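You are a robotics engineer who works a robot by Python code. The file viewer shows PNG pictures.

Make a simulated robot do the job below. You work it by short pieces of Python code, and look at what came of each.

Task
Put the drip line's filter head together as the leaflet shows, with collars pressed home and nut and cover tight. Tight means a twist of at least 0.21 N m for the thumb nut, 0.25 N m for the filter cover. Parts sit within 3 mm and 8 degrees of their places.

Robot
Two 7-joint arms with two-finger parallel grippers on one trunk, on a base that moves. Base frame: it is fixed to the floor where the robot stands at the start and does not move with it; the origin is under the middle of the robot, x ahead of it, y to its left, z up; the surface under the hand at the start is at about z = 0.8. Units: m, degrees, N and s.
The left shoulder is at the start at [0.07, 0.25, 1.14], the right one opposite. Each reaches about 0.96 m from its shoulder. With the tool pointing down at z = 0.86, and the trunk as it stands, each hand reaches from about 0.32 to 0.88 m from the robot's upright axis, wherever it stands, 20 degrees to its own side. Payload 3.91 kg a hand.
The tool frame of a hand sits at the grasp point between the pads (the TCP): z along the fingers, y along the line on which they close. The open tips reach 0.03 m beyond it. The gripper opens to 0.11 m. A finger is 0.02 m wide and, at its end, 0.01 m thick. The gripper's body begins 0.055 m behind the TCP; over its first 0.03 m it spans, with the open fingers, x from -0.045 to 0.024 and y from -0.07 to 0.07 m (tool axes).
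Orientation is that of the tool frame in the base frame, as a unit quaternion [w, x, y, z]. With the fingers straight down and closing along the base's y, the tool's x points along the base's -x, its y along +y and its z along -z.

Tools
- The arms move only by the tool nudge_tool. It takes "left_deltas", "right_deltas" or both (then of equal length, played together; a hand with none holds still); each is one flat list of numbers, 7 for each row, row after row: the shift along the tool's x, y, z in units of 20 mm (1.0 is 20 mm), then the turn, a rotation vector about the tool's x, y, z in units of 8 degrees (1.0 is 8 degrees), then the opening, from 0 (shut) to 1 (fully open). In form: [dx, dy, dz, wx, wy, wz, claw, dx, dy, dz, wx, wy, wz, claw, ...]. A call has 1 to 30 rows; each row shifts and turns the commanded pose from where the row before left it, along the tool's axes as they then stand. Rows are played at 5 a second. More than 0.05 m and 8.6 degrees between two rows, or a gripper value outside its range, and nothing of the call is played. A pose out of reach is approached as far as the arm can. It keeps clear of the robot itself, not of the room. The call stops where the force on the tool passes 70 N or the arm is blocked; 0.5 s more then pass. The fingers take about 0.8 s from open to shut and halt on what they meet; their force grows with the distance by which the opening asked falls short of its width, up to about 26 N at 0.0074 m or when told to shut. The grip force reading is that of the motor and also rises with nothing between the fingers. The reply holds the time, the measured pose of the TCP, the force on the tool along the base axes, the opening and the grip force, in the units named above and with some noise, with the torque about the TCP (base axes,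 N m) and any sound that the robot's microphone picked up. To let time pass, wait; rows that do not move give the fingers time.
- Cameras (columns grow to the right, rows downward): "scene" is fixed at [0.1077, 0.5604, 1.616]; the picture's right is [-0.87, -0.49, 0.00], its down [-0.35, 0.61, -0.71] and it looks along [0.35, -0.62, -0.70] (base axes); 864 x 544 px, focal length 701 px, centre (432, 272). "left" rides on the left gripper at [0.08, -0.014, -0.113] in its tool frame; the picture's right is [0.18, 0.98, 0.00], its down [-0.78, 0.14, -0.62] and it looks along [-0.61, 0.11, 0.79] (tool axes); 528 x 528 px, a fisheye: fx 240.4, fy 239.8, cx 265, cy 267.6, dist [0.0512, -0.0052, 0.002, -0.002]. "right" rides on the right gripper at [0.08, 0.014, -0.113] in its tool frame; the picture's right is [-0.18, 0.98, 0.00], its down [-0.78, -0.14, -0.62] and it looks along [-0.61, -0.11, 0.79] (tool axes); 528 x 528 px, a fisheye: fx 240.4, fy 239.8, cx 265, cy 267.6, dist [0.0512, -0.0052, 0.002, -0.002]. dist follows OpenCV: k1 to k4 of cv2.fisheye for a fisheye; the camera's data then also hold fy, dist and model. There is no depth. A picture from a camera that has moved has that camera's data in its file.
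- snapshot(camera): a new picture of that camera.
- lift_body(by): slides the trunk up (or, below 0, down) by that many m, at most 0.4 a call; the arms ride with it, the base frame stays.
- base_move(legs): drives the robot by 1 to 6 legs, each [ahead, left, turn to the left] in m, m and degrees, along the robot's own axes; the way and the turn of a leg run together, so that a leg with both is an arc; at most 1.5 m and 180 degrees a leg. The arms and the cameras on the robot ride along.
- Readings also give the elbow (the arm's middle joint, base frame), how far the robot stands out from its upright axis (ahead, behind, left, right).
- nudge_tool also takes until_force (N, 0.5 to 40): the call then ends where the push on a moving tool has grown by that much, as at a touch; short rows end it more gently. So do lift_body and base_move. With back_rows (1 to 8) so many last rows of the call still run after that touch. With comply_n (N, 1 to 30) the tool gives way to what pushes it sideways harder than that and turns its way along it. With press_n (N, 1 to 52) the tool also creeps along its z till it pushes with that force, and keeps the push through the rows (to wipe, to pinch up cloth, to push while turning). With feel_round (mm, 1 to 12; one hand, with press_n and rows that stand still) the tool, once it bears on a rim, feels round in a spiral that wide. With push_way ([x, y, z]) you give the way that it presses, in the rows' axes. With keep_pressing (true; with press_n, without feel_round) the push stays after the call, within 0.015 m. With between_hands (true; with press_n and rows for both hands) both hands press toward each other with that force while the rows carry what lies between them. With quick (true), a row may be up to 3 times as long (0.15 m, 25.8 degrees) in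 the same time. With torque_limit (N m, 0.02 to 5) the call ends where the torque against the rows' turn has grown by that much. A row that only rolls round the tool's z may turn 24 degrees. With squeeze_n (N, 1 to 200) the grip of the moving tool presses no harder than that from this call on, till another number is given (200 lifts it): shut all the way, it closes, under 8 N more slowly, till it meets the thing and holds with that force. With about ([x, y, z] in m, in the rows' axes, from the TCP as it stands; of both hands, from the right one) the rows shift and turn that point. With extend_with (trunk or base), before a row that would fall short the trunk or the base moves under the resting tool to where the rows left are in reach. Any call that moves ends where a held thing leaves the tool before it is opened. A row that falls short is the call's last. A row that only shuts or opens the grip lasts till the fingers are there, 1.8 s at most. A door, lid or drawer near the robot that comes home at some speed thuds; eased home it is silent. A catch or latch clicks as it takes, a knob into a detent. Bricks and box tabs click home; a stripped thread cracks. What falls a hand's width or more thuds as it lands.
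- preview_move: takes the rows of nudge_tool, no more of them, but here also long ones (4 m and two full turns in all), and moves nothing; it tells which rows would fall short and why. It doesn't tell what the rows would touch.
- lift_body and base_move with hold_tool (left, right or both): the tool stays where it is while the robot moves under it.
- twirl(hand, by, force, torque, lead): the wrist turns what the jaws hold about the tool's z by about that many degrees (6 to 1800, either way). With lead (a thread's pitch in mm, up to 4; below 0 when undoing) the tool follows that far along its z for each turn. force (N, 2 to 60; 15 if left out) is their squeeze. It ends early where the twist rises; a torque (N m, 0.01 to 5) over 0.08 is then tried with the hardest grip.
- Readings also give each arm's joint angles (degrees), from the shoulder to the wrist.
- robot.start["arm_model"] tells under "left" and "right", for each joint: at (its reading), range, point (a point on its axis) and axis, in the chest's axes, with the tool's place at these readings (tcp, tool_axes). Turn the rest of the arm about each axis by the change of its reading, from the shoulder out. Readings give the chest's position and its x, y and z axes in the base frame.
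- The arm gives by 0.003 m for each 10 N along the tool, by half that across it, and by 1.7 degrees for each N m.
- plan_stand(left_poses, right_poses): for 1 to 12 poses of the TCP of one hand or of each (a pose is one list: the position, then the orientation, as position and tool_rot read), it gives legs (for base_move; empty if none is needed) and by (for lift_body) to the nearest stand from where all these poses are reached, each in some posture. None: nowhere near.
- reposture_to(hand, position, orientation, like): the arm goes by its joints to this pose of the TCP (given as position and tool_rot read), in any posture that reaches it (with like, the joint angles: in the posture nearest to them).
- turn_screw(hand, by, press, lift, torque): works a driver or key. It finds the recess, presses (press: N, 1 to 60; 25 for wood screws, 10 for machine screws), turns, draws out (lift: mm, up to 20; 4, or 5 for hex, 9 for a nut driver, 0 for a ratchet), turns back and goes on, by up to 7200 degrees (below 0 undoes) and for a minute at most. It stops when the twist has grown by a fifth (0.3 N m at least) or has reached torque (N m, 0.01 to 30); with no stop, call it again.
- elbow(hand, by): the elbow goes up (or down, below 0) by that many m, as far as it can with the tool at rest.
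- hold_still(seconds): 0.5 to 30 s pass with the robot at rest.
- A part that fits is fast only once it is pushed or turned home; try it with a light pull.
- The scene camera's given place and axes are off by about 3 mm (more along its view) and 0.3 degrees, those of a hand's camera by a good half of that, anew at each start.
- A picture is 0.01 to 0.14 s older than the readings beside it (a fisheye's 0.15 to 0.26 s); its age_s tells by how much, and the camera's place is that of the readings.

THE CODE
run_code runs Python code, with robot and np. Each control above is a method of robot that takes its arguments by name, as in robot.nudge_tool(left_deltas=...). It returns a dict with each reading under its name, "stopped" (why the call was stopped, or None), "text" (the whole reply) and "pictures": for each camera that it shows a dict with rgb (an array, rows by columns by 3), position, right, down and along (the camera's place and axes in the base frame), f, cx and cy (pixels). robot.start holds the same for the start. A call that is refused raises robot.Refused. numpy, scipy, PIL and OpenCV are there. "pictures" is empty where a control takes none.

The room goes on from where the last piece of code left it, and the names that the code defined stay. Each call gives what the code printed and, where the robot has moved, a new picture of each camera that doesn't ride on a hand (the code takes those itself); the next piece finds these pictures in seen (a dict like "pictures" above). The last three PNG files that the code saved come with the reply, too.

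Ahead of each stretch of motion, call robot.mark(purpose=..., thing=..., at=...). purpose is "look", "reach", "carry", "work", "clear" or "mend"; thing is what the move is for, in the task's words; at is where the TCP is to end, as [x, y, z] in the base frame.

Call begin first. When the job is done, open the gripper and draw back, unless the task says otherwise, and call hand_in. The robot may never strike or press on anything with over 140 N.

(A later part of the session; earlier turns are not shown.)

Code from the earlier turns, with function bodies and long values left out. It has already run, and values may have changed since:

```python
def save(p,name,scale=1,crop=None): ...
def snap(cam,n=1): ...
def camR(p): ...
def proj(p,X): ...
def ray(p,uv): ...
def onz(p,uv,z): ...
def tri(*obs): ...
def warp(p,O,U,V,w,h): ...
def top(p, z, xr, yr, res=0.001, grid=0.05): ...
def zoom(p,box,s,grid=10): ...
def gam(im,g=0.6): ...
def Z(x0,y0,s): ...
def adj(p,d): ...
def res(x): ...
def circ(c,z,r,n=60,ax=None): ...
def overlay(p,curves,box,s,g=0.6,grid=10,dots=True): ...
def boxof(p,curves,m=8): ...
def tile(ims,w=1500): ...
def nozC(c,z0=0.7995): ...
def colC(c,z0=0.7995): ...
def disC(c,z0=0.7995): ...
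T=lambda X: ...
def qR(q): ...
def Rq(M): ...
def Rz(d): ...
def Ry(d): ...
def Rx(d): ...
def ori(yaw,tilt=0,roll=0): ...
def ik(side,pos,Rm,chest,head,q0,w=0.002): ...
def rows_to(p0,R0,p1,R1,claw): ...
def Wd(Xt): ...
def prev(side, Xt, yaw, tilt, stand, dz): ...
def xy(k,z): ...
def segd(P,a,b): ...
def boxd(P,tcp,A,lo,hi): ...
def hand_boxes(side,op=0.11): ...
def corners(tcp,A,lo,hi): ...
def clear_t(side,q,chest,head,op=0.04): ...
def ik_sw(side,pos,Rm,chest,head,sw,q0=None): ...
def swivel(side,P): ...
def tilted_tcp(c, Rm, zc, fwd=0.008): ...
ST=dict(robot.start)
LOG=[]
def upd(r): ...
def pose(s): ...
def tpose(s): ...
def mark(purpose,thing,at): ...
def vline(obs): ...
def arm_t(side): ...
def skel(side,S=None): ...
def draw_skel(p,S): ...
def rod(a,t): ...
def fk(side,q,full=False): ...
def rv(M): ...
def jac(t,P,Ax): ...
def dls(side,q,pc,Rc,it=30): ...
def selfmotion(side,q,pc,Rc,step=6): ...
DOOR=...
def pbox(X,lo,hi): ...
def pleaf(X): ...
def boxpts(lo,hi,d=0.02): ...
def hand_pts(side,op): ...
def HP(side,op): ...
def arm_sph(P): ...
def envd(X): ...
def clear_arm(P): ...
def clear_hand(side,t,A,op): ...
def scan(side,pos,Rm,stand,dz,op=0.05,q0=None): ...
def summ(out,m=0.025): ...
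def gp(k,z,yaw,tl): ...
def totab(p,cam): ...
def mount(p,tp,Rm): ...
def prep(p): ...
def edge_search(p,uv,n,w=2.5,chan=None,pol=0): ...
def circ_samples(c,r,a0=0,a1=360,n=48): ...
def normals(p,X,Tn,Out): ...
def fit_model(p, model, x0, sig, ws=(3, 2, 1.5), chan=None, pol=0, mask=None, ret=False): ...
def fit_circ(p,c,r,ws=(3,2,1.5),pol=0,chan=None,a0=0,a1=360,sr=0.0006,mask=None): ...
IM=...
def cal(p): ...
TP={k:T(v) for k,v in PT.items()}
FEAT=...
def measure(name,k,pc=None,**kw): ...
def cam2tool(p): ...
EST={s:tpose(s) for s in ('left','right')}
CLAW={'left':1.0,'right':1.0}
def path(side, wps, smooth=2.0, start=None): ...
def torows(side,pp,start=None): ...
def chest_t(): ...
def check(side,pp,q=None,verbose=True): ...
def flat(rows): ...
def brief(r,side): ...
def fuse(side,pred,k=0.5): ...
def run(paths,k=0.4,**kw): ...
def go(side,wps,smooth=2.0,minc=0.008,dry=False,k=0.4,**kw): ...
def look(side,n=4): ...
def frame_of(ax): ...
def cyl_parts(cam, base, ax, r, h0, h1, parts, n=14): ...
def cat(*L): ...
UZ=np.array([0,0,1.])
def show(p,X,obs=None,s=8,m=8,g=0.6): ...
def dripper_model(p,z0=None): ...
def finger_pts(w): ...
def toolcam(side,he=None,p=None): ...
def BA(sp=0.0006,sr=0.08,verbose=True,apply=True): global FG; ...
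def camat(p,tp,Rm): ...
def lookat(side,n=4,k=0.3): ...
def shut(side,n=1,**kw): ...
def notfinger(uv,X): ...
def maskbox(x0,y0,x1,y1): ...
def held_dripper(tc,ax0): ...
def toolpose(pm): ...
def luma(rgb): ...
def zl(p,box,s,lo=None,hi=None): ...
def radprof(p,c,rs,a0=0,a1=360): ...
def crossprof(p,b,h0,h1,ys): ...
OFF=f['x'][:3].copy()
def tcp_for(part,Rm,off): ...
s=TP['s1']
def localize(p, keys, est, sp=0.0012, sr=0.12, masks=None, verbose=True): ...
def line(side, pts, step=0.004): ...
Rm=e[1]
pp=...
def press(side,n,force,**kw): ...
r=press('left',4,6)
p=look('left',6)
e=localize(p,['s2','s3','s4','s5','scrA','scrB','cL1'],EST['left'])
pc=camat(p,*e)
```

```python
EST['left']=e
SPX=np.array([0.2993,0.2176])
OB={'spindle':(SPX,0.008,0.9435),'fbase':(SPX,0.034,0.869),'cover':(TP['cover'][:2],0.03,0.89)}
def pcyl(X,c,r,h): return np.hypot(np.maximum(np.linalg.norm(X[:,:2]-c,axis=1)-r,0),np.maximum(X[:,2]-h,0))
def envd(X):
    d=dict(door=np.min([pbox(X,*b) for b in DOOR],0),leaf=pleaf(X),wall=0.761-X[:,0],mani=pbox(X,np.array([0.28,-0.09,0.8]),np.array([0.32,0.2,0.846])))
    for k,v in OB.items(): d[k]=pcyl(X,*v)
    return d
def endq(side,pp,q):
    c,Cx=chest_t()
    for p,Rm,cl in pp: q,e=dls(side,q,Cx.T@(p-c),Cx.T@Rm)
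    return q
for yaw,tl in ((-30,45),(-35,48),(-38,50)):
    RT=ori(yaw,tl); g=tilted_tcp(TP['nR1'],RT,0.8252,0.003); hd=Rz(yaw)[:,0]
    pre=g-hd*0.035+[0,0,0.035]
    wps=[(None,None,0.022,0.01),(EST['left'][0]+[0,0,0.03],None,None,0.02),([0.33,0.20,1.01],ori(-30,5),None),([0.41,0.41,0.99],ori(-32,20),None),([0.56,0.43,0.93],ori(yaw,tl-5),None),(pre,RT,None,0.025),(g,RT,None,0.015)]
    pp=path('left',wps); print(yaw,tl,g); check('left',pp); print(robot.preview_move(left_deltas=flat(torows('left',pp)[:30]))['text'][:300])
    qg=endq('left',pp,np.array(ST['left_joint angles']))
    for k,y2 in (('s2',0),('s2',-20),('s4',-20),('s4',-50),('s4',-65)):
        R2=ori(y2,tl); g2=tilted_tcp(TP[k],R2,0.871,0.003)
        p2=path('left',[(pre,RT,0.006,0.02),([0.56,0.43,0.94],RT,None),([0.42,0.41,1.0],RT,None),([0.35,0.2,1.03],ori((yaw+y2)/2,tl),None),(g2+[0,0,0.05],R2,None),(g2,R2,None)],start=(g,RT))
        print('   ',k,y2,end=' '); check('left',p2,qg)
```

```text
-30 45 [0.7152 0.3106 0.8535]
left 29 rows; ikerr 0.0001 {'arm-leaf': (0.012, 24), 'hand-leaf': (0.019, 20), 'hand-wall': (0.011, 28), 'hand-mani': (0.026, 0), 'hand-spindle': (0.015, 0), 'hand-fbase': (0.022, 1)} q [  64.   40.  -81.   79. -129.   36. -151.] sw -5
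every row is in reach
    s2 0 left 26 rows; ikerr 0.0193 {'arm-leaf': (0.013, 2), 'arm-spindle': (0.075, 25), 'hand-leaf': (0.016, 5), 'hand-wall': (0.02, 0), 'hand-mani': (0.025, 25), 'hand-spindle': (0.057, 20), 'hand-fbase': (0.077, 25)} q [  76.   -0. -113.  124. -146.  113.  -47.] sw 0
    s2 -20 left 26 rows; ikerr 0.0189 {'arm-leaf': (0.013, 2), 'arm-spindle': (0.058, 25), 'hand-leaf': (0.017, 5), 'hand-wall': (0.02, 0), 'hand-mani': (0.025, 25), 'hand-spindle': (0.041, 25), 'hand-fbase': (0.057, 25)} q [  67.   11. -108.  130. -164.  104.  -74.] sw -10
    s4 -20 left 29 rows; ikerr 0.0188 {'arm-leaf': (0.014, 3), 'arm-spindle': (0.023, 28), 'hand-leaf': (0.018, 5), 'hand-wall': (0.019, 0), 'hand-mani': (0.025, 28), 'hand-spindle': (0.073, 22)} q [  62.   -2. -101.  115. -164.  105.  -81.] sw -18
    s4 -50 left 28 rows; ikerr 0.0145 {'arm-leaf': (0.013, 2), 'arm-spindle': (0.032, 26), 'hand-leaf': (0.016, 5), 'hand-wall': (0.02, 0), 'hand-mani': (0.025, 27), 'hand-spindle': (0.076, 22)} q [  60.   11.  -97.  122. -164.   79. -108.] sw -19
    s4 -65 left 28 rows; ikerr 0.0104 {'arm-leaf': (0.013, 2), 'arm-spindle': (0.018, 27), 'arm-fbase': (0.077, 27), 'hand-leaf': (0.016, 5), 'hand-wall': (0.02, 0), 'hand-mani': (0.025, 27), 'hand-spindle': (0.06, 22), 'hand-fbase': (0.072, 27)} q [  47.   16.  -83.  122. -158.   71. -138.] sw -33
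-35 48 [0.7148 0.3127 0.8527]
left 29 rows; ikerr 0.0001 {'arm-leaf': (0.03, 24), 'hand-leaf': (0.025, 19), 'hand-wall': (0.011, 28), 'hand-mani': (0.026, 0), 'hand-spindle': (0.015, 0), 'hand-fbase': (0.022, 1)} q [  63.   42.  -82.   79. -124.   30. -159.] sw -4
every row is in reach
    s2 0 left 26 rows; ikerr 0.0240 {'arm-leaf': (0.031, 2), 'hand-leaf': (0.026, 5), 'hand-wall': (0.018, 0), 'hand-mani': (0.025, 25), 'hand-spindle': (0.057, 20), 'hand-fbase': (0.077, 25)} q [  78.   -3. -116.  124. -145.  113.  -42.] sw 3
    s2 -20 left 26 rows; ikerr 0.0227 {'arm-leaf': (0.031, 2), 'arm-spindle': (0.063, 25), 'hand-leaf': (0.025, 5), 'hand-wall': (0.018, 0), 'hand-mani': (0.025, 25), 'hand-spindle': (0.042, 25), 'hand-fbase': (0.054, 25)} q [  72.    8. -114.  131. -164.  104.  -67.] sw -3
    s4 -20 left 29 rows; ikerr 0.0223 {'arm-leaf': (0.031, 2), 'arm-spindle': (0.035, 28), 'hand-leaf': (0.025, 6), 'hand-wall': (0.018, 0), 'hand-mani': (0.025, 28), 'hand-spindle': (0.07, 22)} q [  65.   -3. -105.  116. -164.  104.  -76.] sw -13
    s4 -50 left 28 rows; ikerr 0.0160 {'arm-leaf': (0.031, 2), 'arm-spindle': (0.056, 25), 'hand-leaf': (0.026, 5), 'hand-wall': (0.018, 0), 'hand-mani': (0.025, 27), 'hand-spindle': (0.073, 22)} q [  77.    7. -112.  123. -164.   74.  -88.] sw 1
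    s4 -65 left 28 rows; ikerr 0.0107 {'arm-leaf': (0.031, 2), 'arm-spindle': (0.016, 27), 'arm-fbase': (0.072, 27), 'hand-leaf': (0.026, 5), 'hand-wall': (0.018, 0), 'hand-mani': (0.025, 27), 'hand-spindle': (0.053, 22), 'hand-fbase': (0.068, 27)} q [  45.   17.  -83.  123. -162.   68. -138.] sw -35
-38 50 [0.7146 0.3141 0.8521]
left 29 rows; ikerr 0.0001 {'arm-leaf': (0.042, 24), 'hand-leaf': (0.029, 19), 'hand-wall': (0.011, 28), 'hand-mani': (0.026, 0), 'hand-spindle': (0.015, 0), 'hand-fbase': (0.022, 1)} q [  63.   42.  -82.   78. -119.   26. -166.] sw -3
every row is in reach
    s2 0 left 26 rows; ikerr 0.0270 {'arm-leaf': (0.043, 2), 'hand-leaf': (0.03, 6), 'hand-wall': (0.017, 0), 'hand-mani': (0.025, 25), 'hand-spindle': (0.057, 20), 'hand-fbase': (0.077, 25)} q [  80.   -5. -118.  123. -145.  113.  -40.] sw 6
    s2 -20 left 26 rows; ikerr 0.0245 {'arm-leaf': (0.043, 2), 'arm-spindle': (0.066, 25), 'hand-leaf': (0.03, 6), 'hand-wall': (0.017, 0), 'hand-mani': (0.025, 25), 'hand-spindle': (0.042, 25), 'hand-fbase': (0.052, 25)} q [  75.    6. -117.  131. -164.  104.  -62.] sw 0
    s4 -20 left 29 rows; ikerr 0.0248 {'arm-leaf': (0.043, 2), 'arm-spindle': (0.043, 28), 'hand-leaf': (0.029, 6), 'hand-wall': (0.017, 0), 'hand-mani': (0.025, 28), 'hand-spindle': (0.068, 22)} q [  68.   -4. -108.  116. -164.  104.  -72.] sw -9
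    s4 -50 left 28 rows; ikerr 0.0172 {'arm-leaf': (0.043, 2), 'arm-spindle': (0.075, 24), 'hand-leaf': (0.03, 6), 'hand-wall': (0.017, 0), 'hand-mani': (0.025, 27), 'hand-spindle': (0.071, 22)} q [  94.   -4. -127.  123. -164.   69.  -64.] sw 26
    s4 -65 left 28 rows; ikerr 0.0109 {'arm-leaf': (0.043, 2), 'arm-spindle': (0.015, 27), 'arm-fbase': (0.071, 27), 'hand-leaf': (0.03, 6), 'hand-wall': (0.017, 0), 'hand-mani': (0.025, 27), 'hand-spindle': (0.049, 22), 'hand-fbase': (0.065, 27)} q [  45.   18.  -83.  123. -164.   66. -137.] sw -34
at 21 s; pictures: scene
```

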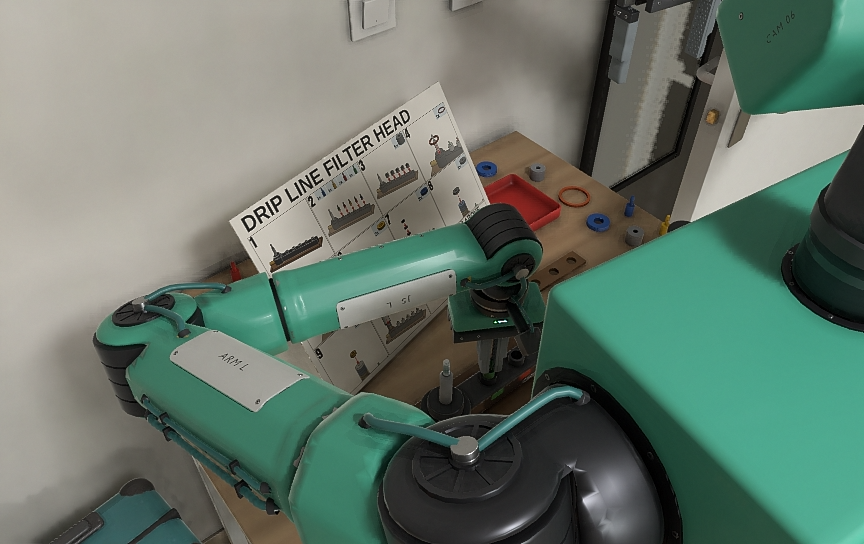

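```python
yaw,tl=-35,48
RT=ori(yaw,tl); g=tilted_tcp(TP['nR1'],RT,0.8252,0.003); hd=Rz(yaw)[:,0]
pre=g-hd*0.035+[0,0,0.035]
def still(pp,n=1): return pp+[pp[-1]]*n
mark('clear','green dripper',EST['left'][0]+[0,0,0.03])
def opn(side,w,n=1):
    r=upd(robot.nudge_tool(**{side+'_deltas':([0.]*6+[w/0.11])*n})); CLAW[side]=w/0.11; brief(r,side); return r
r=opn('left',0.022)
p=look('left',4); save(gam(zoom(p,(225,185,305,265),8),.6),'a.png')
wps=[(EST['left'][0]+[0,0,0.035],None,None,0.02),([0.325,0.20,1.01],ori(-30,3),None),([0.40,0.41,0.99],ori(-30,15),None),([0.56,0.455,0.925],ori(yaw,tl-5),None),(pre,RT,None,0.025)]
ppL=still(path('left',wps)); cL=check('left',ppL)
RR=ori(-45); EST['right']=tpose('right')
ppR=still(path('right',[([0.315,-0.30,0.98],ori(-40),0.03,0.025),(xy('nR2',0.893),RR,0.024,0.02)])); cR=check('right',ppR)
print(robot.preview_move(left_deltas=flat(torows('left',ppL)[:30]))['text'],robot.preview_move(right_deltas=flat(torows('right',ppR)[:30]))['text'])
```

```text
left t 22.2 stop None p [0.2992 0.1415 0.9008] F [-1.2 -0.4  0.3] T [ 0.01 -0.01  0.03] w 0.0221 g 0.0 q [  70.   21.  -91.  122. -111.   93. -101.] sw -11
   >> left joints allow a turn about the tool's z of: [70.0, -280.0]
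left 27 rows; ikerr 0.0001 {'arm-leaf': (0.029, 25), 'hand-leaf': (0.035, 21), 'hand-wall': (0.04, 26), 'hand-mani': (0.031, 0), 'hand-spindle': (0.019, 0), 'hand-fbase': (0.021, 0)} q [  63.   48.  -80.   88. -125.   34. -156.] sw -4
right 21 rows; ikerr 0.0000 {'arm-door': (0.039, 20), 'hand-door': (0.044, 19), 'hand-cover': (0.023, 16)} q [  66.   79.  -83.  112. -101.   76. -109.] sw 6
every row is in reach every row is in reach
at 22 s; pictures: scene, a.png
```

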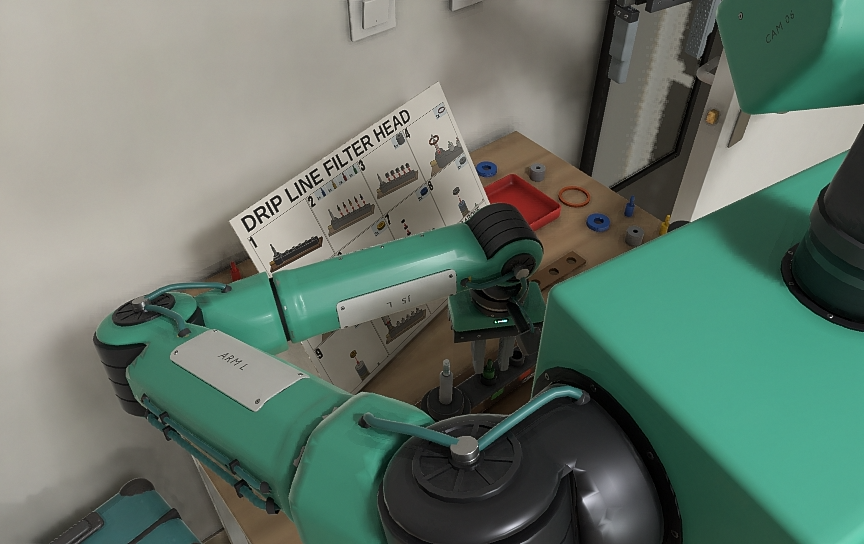

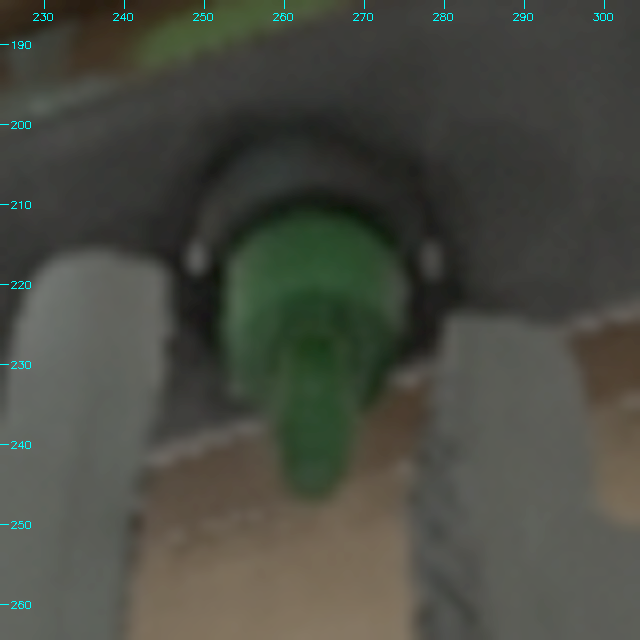

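```python
mark('reach','red drippers',pre)
r=run({'left':ppL,'right':ppR})
for sd in ('left','right'):
    c_,Cx=chest_t(); P=fk(sd,ST[sd+'_joint angles'],True)[2]@Cx.T+c_; print({k:round(v,3) for k,v in clear_arm(P).items() if v<0.1})
pl,plc=lookat('left',6); pr,prc=lookat('right',6); save(pl,'l.png',2); save(pr,'r.png',2)
```

```text
left t 28.3 stop None p [0.6858 0.3331 0.8836] F [0.2 0.2 0.6] T [ 0.03 -0.02 -0.04] w 0.0221 g 0.0 q [  63.   48.  -80.   88. -125.   34. -156.] sw -4
   >> left joints allow a turn about the tool's z of: [90.0, -360.0]
   >> right joints allow a turn about the tool's z of: [280.0, -60.0]
   err mm [-0.3  0.3 -4.1] deg [0.12 0.59 0.02]
right t 28.3 stop None p [ 0.315  -0.3283  0.8927] F [ 0.4 -0.4  1. ] T [ 0.02 -0.03 -0.03] w 0.0247 g 0.1 q [  74.   80.  -92.  113. -100.   75. -109.] sw 8
   >> left joints allow a turn about the tool's z of: [90.0, -360.0]
   >> right joints allow a turn about the tool's z of: [280.0, -60.0]
   err mm [-2.4  0.6 -0.3] deg [-0.06  0.25 -0.  ]
{'leaf': 0.031}
{'door': 0.043}
at 28 s; pictures: scene, l.png, r.png
```

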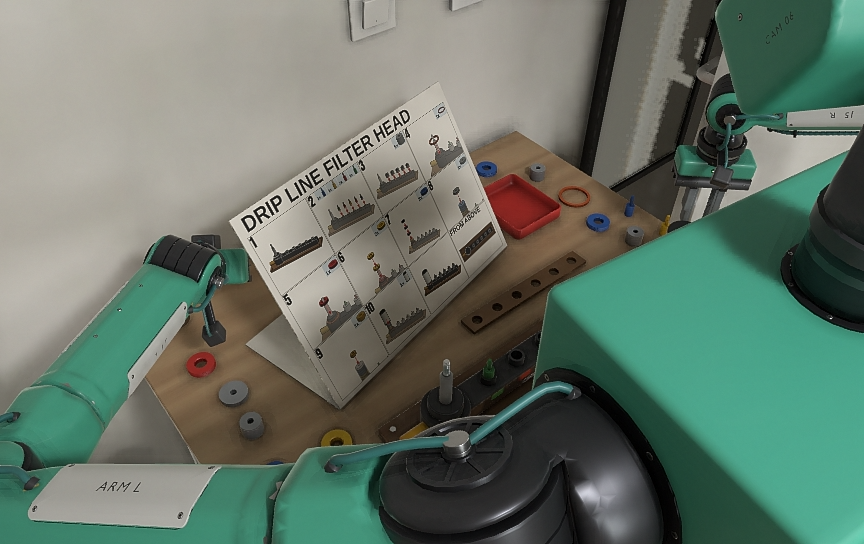

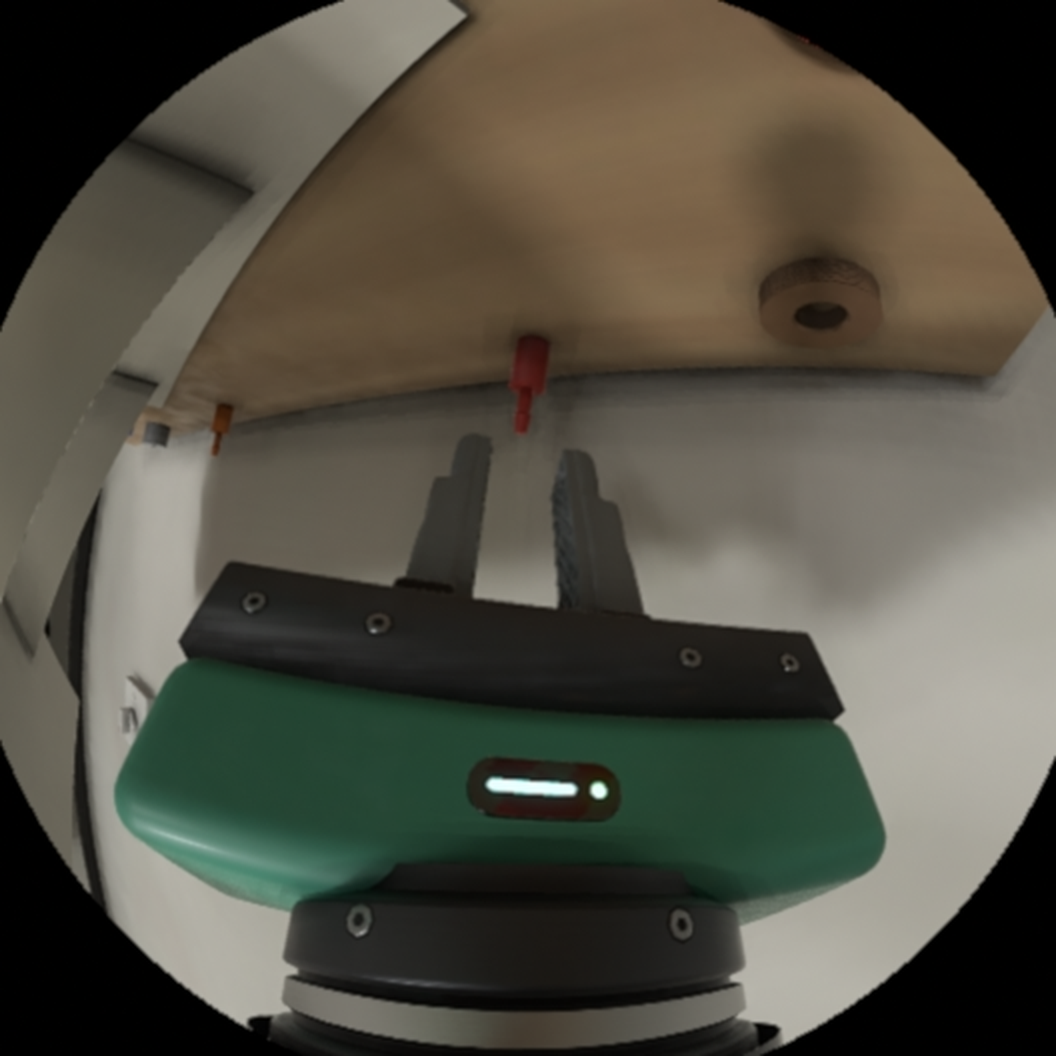

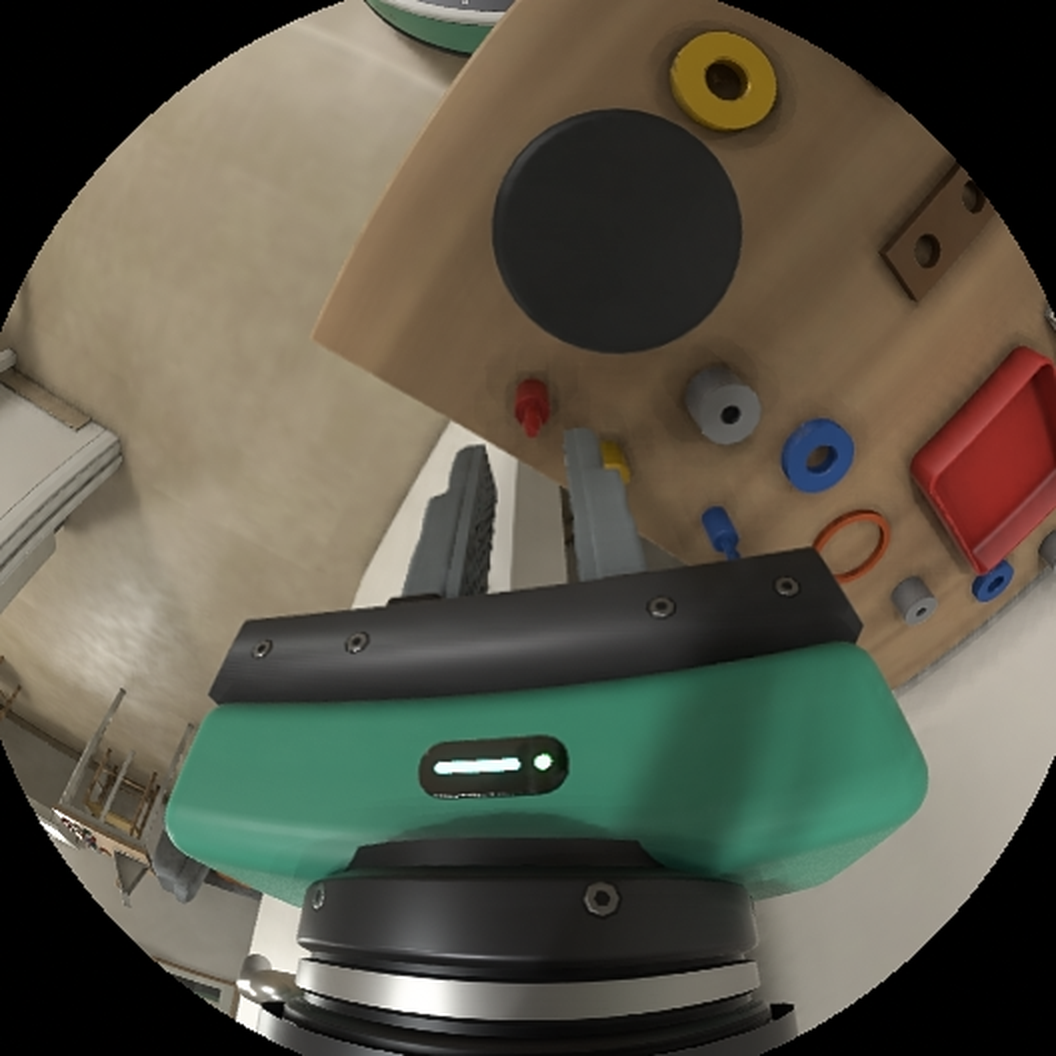

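```python
def dripC(c,z0=0.8): return np.vstack([circ(c,z0+h,0.00715,24) for h in (0,0.024)]+[circ(c,z0+0.04,0.0028,12)])
s0m=cal(IM['s0'])
save(tile([show(plc,dripC(TP['nR1']),None,14,g=0.5),show(s0m,dripC(TP['nR1']),None,14),show(prc,dripC(TP['nR2']),None,14),show(prc,dripC(TP['nB']),None,14)]),'a.png')
print(EST)
```

```text
{'left': (array([0.6854, 0.3327, 0.8837]), array([[-0.5556,  0.5736,  0.6019],
       [ 0.3852,  0.8191, -0.4251],
       [-0.7368, -0.0043, -0.6761]])), 'right': (array([ 0.3159, -0.3286,  0.8932]), array([[-0.7075,  0.7067, -0.0025],
       [ 0.7067,  0.7075, -0.0006],
       [ 0.0013, -0.0022, -1.    ]]))}
at 28 s; pictures: a.png
```

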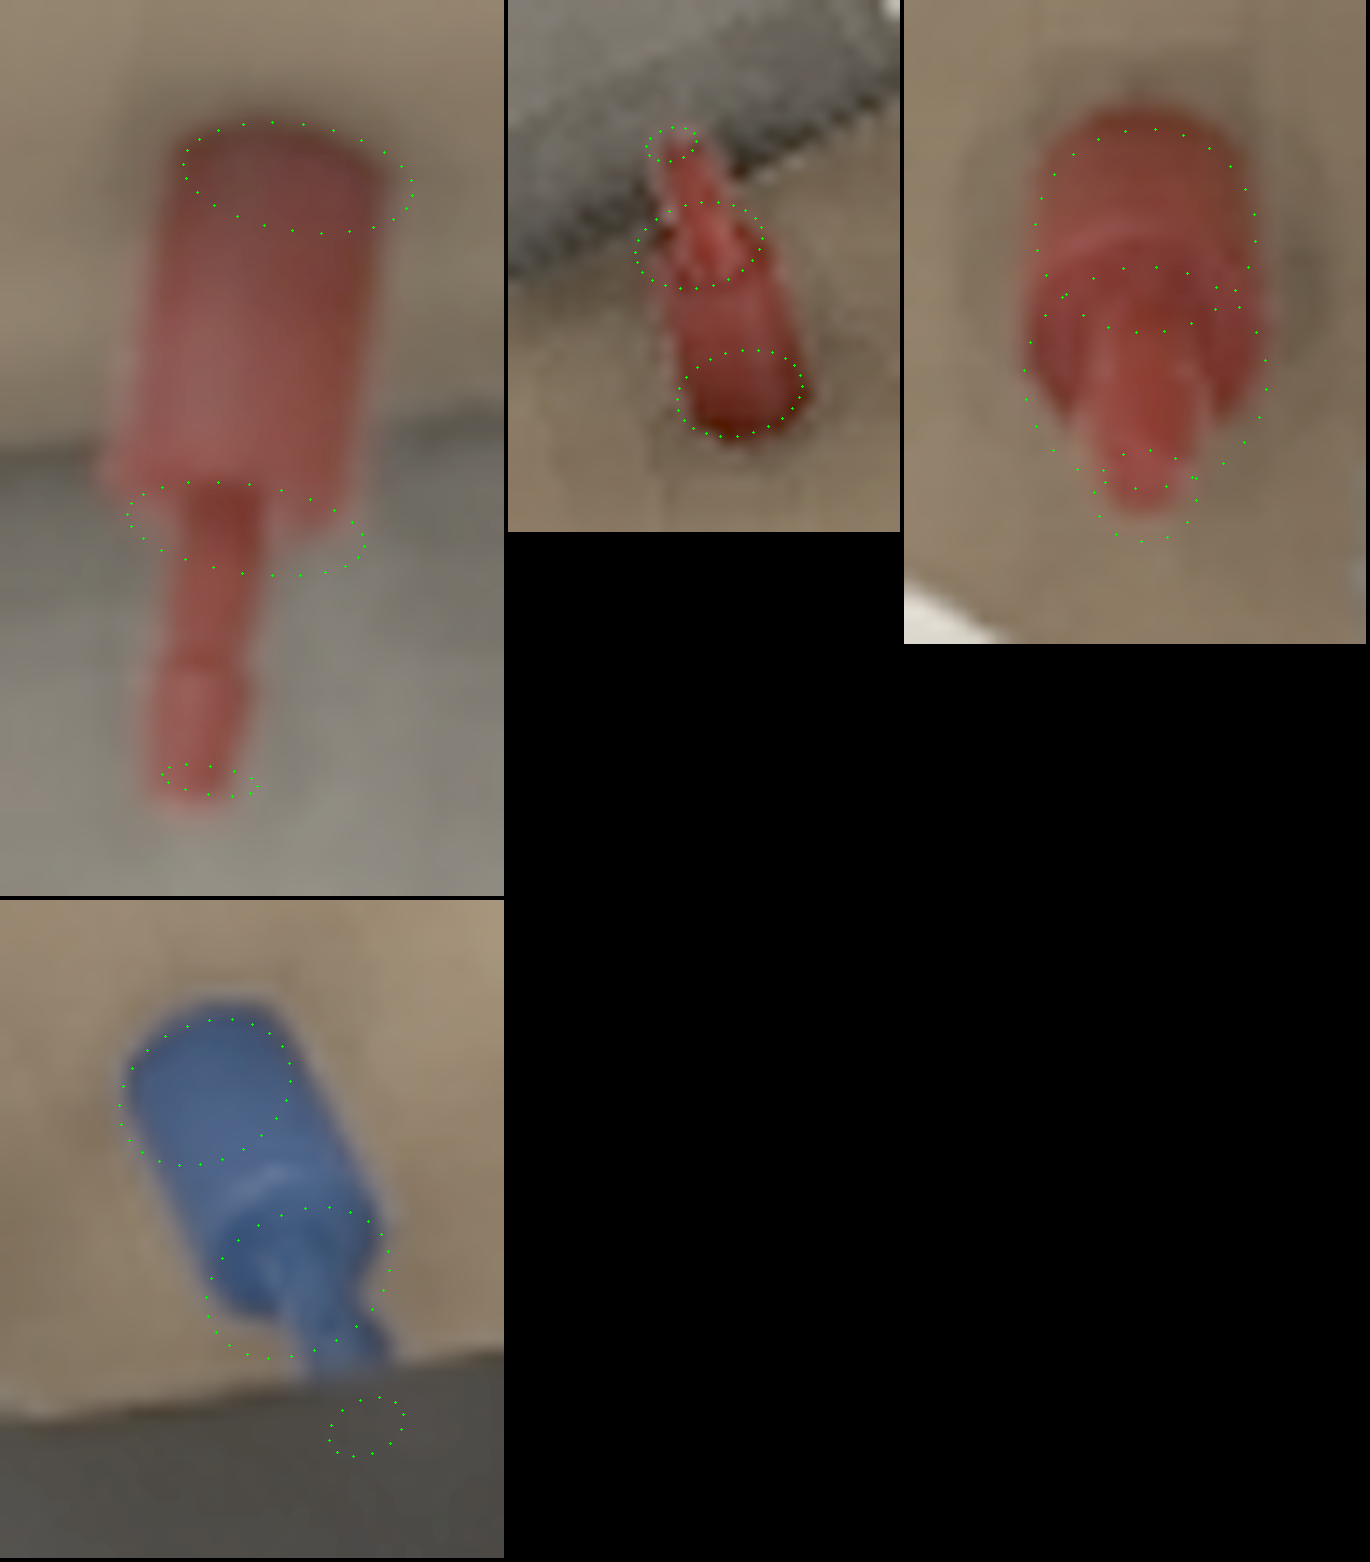

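```python
LUM=[0.299,0.587,0.114]
def drip_outline(cam,b,ax,r=0.0072,tip=True,hs=0.022):
    L=[cyl_parts(cam,b,ax,r,0,hs,'sb',12)]
    if tip: L+=[cyl_parts(cam,b,ax,0.0022,0.039,0.0405,'t',5)]
    return cat(*L)
def fit_drip(pc,c0,z0=0.8,chan=(0,1,0),sz=0.0004):
    cam=pc['position']; m=lambda x:drip_outline(cam,np.array([x[0],x[1],x[2]]),UZ,x[3])
    f=fit_model(pc,m,[c0[0],c0[1],z0,0.0072],[.004,.004,sz,.0004],chan=chan,pol=1); return f,show(pc,m(f['x'])[0],f['obs'],12,g=0.5)
fa,ia=fit_drip(plc,TP['nR1']); fb,ib=fit_drip(s0m,TP['nR1'],sz=0.0002); fc,ic=fit_drip(prc,TP['nR2'],sz=0.0002)
for f in (fa,fb,fc): print(f['x'],f['rms'],f['n'])
print('table edge',[onz(plc,uv,0.8)[:2] for uv in ((230,192),(300,185.5),(400,183.5),(480,187))])
print('orange',onz(plc,(112,204),0.8))
for k in ('yR','cR1','bR1','cR2'):
    f=fit_circ(prc,TP[k],FEAT[k][0],pol=1); print(k,f['x'][:2]-TP[k][:2],f['x'][2])
save(tile([ia,ib,ic]),'a.png')
```

```text
[0.728  0.302  0.8007 0.0068] 0.13402035898024428 40
[0.7277 0.3017 0.8    0.0068] 0.1902640577315338 38
[ 0.3164 -0.3274  0.8     0.0071] 0.17114291245426697 41
table edge [array([0.7617, 0.2384]), array([0.7621, 0.32  ]), array([0.7639, 0.4105]), array([0.7636, 0.4806])]
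orange [0.7329 0.0114 0.8   ]
yR [ 0.0002 -0.0001] 0.008447358035567508
cR1 [0.0003 0.    ] 0.004263625559288863
bR1 [0.0007 0.0006] 0.008385578289292971
cR2 [0.0014 0.0004] 0.004020448680345214
at 28 s; pictures: a.png
```

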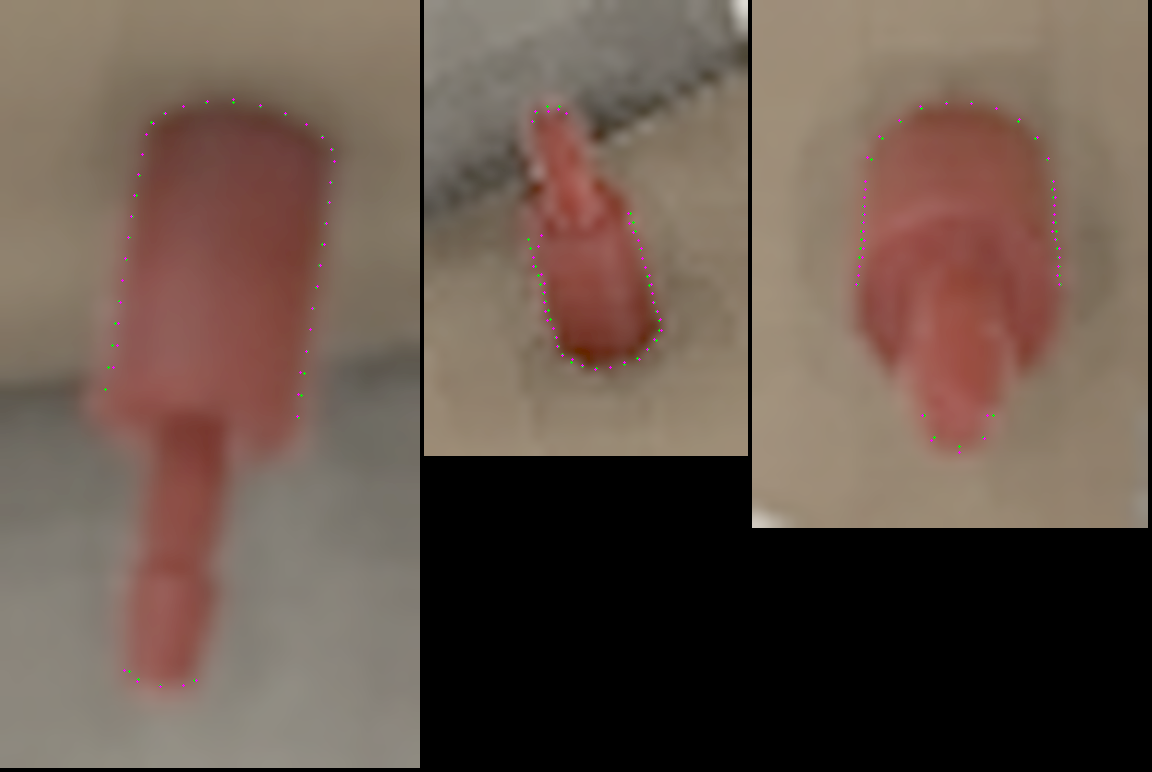

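```python
TP['nR1']=np.array([0.7279,0.3019,0.84]); TP['nR2']=np.array([0.3164,-0.3274,0.84])
gL=tilted_tcp(TP['nR1'],RT,0.8143,0.001); gR=np.array(xy('nR2',0.8442))
ppL=still(path('left',[(gL-hd*0.004+[0,0,0.012],RT,0.025,0.015),(gL,RT,0.025,0.008)],1.5)); check('left',ppL)
ppR=still(path('right',[(gR+[0,0,0.02],RR,0.025,0.012),(gR,RR,0.025,0.008)],1.5)); check('right',ppR)
mark('reach','red drippers',gL)
r=run({'left':ppL,'right':ppR})
pl,plc=lookat('left',6); pr,prc=lookat('right',6)
fa,ia=fit_drip(plc,TP['nR1']); fc,ic=fit_drip(prc,TP['nR2'],sz=0.0002)
print(fa['x'],fc['x'],EST['left'][0]-gL,EST['right'][0]-gR)
save(tile([gam(zoom(pl,(225,170,305,270),7),.5),gam(zoom(pr,(225,180,305,270),7),.6)]),'a.png')
```

```text
left 7 rows; ikerr 0.0002 {'arm-leaf': (0.031, 0), 'hand-leaf': (0.069, 0), 'hand-wall': (0.009, 6)} q [  62.   41.  -81.   78. -124.   29. -159.] sw -5
right 8 rows; ikerr 0.0001 {'arm-door': (0.039, 6), 'hand-door': (0.046, 0), 'hand-cover': (0.018, 7)} q [  70.   77.  -95.  109. -103.   69. -108.] sw 12
left t 30.0 stop None p [0.7152 0.3132 0.8415] F [0.2 0.1 0.5] T [-0.01 -0.    0.01] w 0.0255 g 0.0 q [  62.   42.  -81.   78. -124.   29. -160.] sw -4
   >> left joints allow a turn about the tool's z of: [90.0, -360.0]
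   >> right joints allow a turn about the tool's z of: [280.0, -60.0]
   err mm [ 0.9  1.8 -0.3] deg [ 0.14  0.03 -0.22]
right t 30.0 stop None p [ 0.3155 -0.3264  0.8453] F [0.7 0.1 0.2] T [-0.03 -0.01  0.01] w 0.0247 g 0.0 q [  72.   77.  -96.  110. -103.   69. -108.] sw 12
   >> left joints allow a turn about the tool's z of: [90.0, -360.0]
   >> right joints allow a turn about the tool's z of: [280.0, -60.0]
   err mm [-0.9  1.   1.1] deg [-0.06  0.25 -0.  ]
[0.7271 0.302  0.8015 0.0069] [ 0.315  -0.3267  0.8     0.0064] [ 0.      0.0007 -0.0001] [-0.0002  0.0002  0.0009]
at 30 s; pictures: scene, a.png
```

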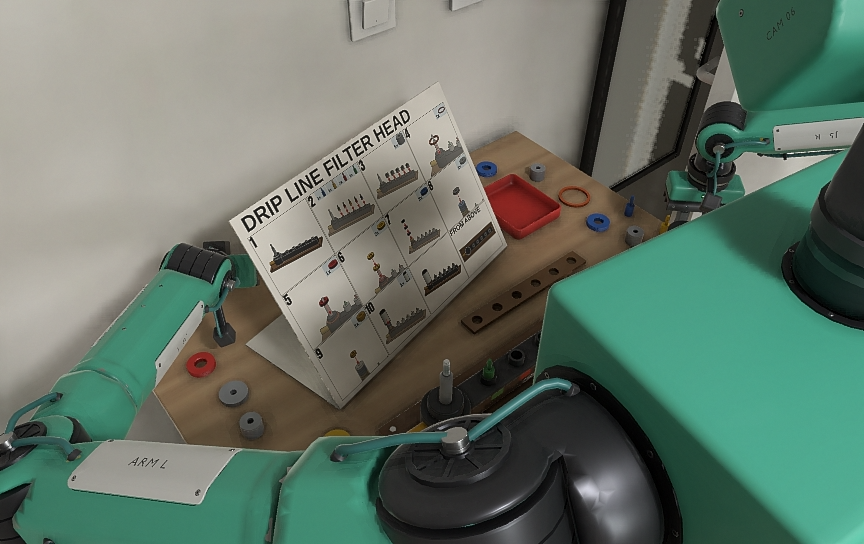

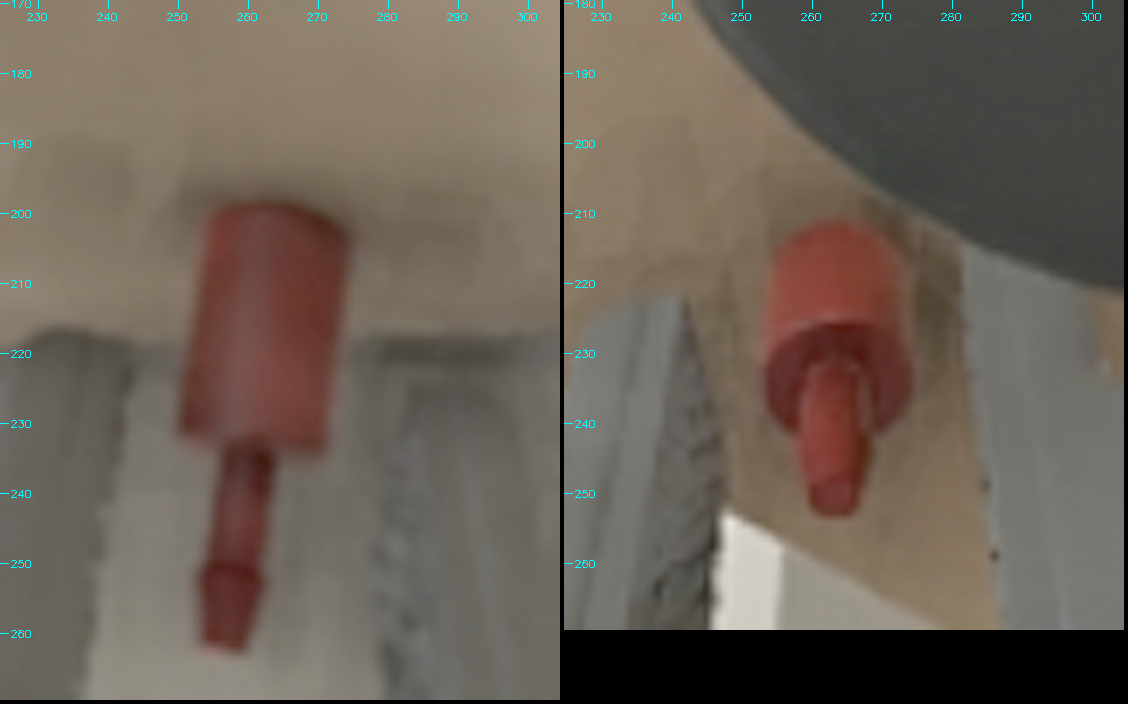

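```python
r=upd(robot.nudge_tool(left_deltas=[0.]*7,right_deltas=[0.]*7)); CLAW['left']=CLAW['right']=0.0; brief(r,'left'); brief(r,'right')
fuse('left',EST['left'],0.25); fuse('right',EST['right'],0.25)
pl,plc=lookat('left',6); pr,prc=lookat('right',6)
save(tile([gam(zoom(pl,(225,170,305,270),7),.5),gam(zoom(pr,(225,180,305,270),7),.6)]),'a.png')
OFFL=EST['left'][1].T@(np.array([0.7275,0.302,0.8012])-EST['left'][0]); AXL=EST['left'][1].T@UZ; print(OFFL,AXL)
for k,y2 in (('s2',-5),('s2',-12),('s2',-20),('s4',-20),('s4',-45)):
    R2=ori(y2,tl); g2=tcp_for([*TP[k][:2],0.846],R2,OFFL)
    wps=[(pre+[0,0,-0.005],RT,None,0.02),([0.56,0.455,0.925],ori(yaw,tl-5),None),([0.41,0.41,0.96],ori(-25,25),None),([0.36,0.25,1.01],ori(y2,30),None),(g2+[0.02,0.01,0.075],ori(y2,44),None),(g2+[0,0,0.035],R2,None),(g2,R2,None)]
    p2=path('left',wps); print(k,y2,end=' '); check('left',p2); print('   ',robot.preview_move(left_deltas=flat(torows('left',p2)[:30]))['text'][:300])
```

```text
left t 30.6 stop None p [0.7154 0.3134 0.8415] F [ 0.4 -0.9 -0.4] T [-0.01  0.01  0.  ] w 0.0138 g 25.9 q [  62.   42.  -81.   78. -124.   29. -160.] sw -4
   >> left joints allow a turn about the tool's z of: [90.0, -360.0]
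   >> right joints allow a turn about the tool's z of: [280.0, -60.0]
right t 30.6 stop None p [ 0.3154 -0.3262  0.8454] F [0.3 0.4 0. ] T [-0.05  0.01  0.01] w 0.0137 g 25.6 q [  71.   78.  -96.  110. -103.   68. -108.] sw 12
   >> left joints allow a turn about the tool's z of: [90.0, -360.0]
   >> right joints allow a turn about the tool's z of: [280.0, -60.0]
[ 0.0187 -0.001   0.0395] [-0.7414  0.0009 -0.671 ]
s2 -5 left 27 rows; ikerr 0.0001 {'arm-leaf': (0.034, 2), 'arm-spindle': (0.05, 26), 'hand-leaf': (0.036, 5), 'hand-wall': (0.018, 0), 'hand-mani': (0.013, 26), 'hand-spindle': (0.044, 20), 'hand-fbase': (0.061, 26)} q [  70.    2. -113.  124. -158.  113.  -55.] sw -5
    every row is in reach
s2 -12 left 27 rows; ikerr 0.0001 {'arm-leaf': (0.034, 2), 'arm-spindle': (0.046, 26), 'hand-leaf': (0.036, 5), 'hand-wall': (0.018, 0), 'hand-mani': (0.013, 26), 'hand-spindle': (0.044, 20), 'hand-fbase': (0.052, 26)} q [  68.    6. -112.  127. -164.  110.  -63.] sw -7
    every row is in reach
s2 -20 left 27 rows; ikerr 0.0001 {'arm-leaf': (0.034, 2), 'arm-spindle': (0.059, 26), 'hand-leaf': (0.036, 5), 'hand-wall': (0.018, 0), 'hand-mani': (0.013, 26), 'hand-spindle': (0.04, 26), 'hand-fbase': (0.043, 26)} q [  74.    7. -117.  129. -164.  102.  -63.] sw 0
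    every row is in reach
s4 -20 left 30 rows; ikerr 0.0002 {'arm-leaf': (0.034, 2), 'arm-spindle': (0.035, 29), 'hand-leaf': (0.036, 5), 'hand-wall': (0.018, 0), 'hand-mani': (0.013, 29), 'hand-spindle': (0.058, 19)} q [  66.   -3. -107.  114. -164.  102.  -74.] sw -11
    every row is in reach
s4 -45 left 29 rows; ikerr 0.0000 {'arm-leaf': (0.034, 2), 'arm-spindle': (0.056, 26), 'hand-leaf': (0.036, 5), 'hand-wall': (0.018, 0), 'hand-mani': (0.013, 28), 'hand-spindle': (0.055, 19)} q [  79.    3. -117.  121. -164.   77.  -79.] sw 5
    every row is in reach
at 31 s; pictures: scene, a.png
```

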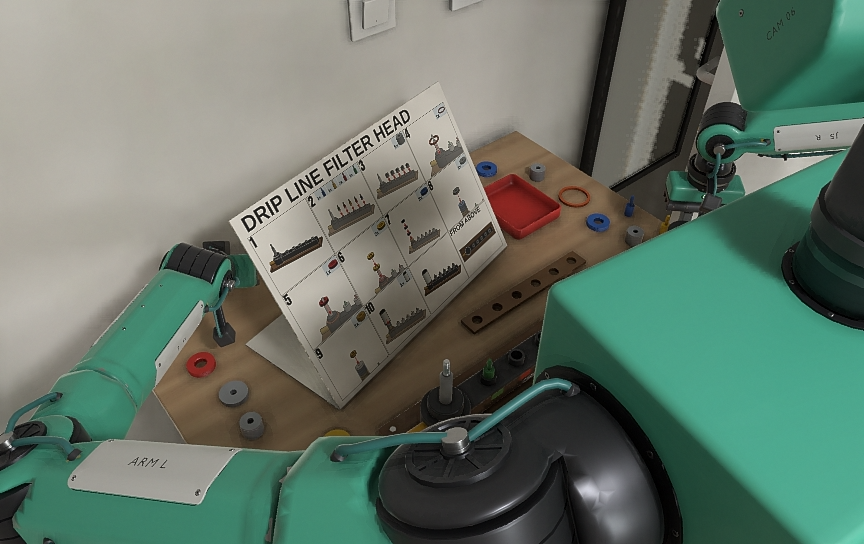

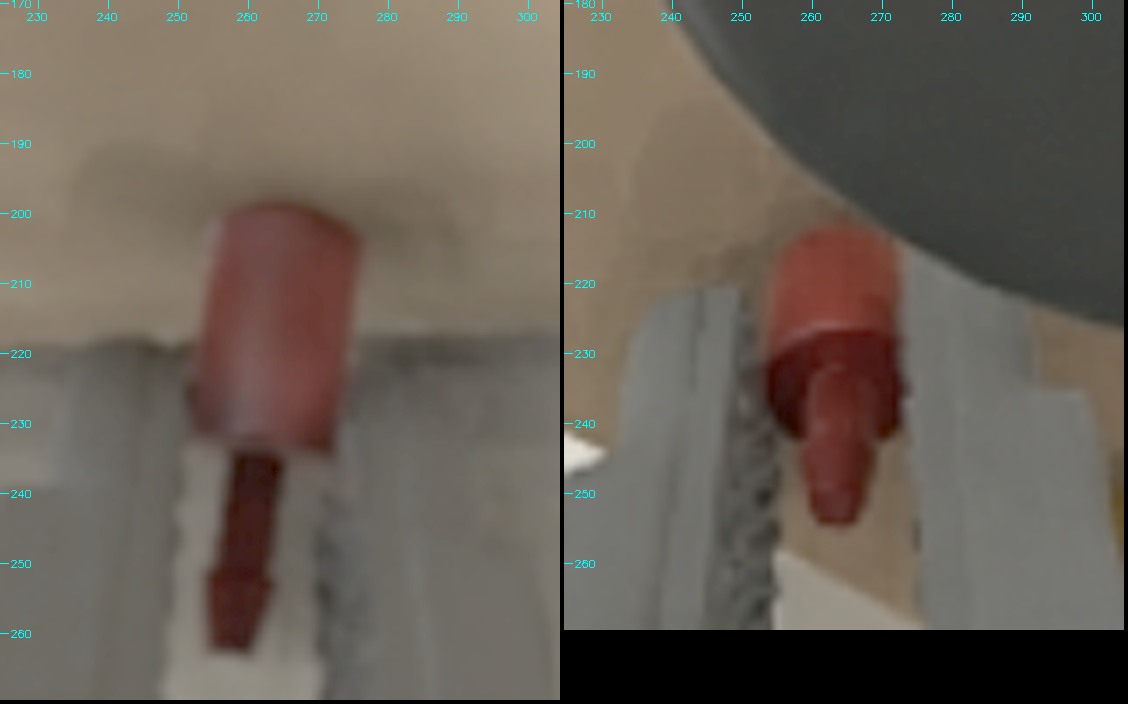

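```python
def tcam(p):
    prep(p); return toolcam(p['cam'],p=p)
hR=EST['right'][0][2]-0.8; print(hR)
s=TP['s4']; mark('carry','red dripper',[s[0],s[1],0.846+hR])
hov=np.array([s[0],s[1],0.8576+0.022+hR])-RR[:,0]*0.005
pp=still(path('right',[(EST['right'][0]+[0.003,0,0.075],None,None,0.025),([0.325,-0.28,0.96],None,None),([0.31,-0.10,0.955],None,None),(hov,RR,None,0.025)]),2); check('right',pp)
r=run({'right':pp})
p=look('right',6); save(p,'r.png',2)
e=localize(p,['s2','s3','s4','s5','scrA','scrC','h1','h6','yR'],EST['right']); EST['right']=e
def fit_held_drip(p,off,ax0,chan=None,pol=0,hs=0.012,sz=0.0002):
    tc=tcam(p); cam=tc['position']; u,v=frame_of(ax0)
    def ax_(x): a=ax0+x[4]*u+x[5]*v; return a/np.linalg.norm(a)
    def m(x):
        b=off+x[0]*u+x[1]*v+x[2]*ax0; a=ax_(x)
        return cat(cyl_parts(cam,b,a,x[3],0,hs,'sb',12),cyl_parts(cam,b,a,x[3],0,0.022,'n',10),cyl_parts(cam,b,a,0.0022,0.039,0.0405,'t',5))
    f=fit_model(tc,m,[0,0,0,0.007,0,0],[.003,.003,sz,.0003,.02,.02],ws=(3,2,1.5),chan=chan,pol=pol); x=f['x']
    b=off+x[0]*u+x[1]*v+x[2]*ax0; print('held',b,'r',x[3],'axis',ax_(x),'rms',round(f['rms'],2))
    return b,ax_(x),show(tc,m(x)[0],f['obs'],12,g=0.5)
OFFR,AXR,im=fit_held_drip(p,np.array([0,0,hR]),-UZ)
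b2,_,im2=fit_held_drip(p,np.array([0,0,hR]),-UZ,chan=LUM)
pc=camat(p,*e); save(tile([im,im2,overlay(pc,[circ(s,s[2],0.0077,24),circ(s,s[2],0.0113,24)],(240,180,290,240),10,0.5)]),'a.png')
```

```text
0.04546092905672405
right 18 rows; ikerr 0.0001 {'arm-door': (0.041, 2), 'hand-door': (0.045, 2), 'hand-mani': (0.049, 15), 'hand-cover': (0.022, 0)} q [  77.   44.  -93.  129. -105.   87.  -57.] sw -2
right t 34.3 stop None p [ 0.303  -0.0165  0.9252] F [ 0.4 -0.3  0. ] T [-0.    0.01  0.  ] w 0.0137 g 26.6 q [  78.   45.  -94.  130. -105.   86.  -57.] sw -1
   >> right joints allow a turn about the tool's z of: [240.0, -110.0]
   err mm [ 0.2 -0.2  0.1] deg [ 0.25  0.06 -0.  ]
loc d [ 1.24 -1.15 -0.1 ] [-0.06  0.01  0.11] {'s2': 0.41, 's3': 0.14, 's4': 0.08, 's5': 1.87, 'scrA': 4.74, 'scrC': 0.09, 'h1': 0.45, 'yR': 0.07}
held [ 0.     -0.0008  0.0454] r 0.006967643566666887 axis [-0.023   0.004  -0.9997] rms 0.36
held [-0.0001 -0.0008  0.0454] r 0.0069767168119094 axis [-0.0206  0.0041 -0.9998] rms 0.36
at 34 s; pictures: scene, r.png, a.png
```

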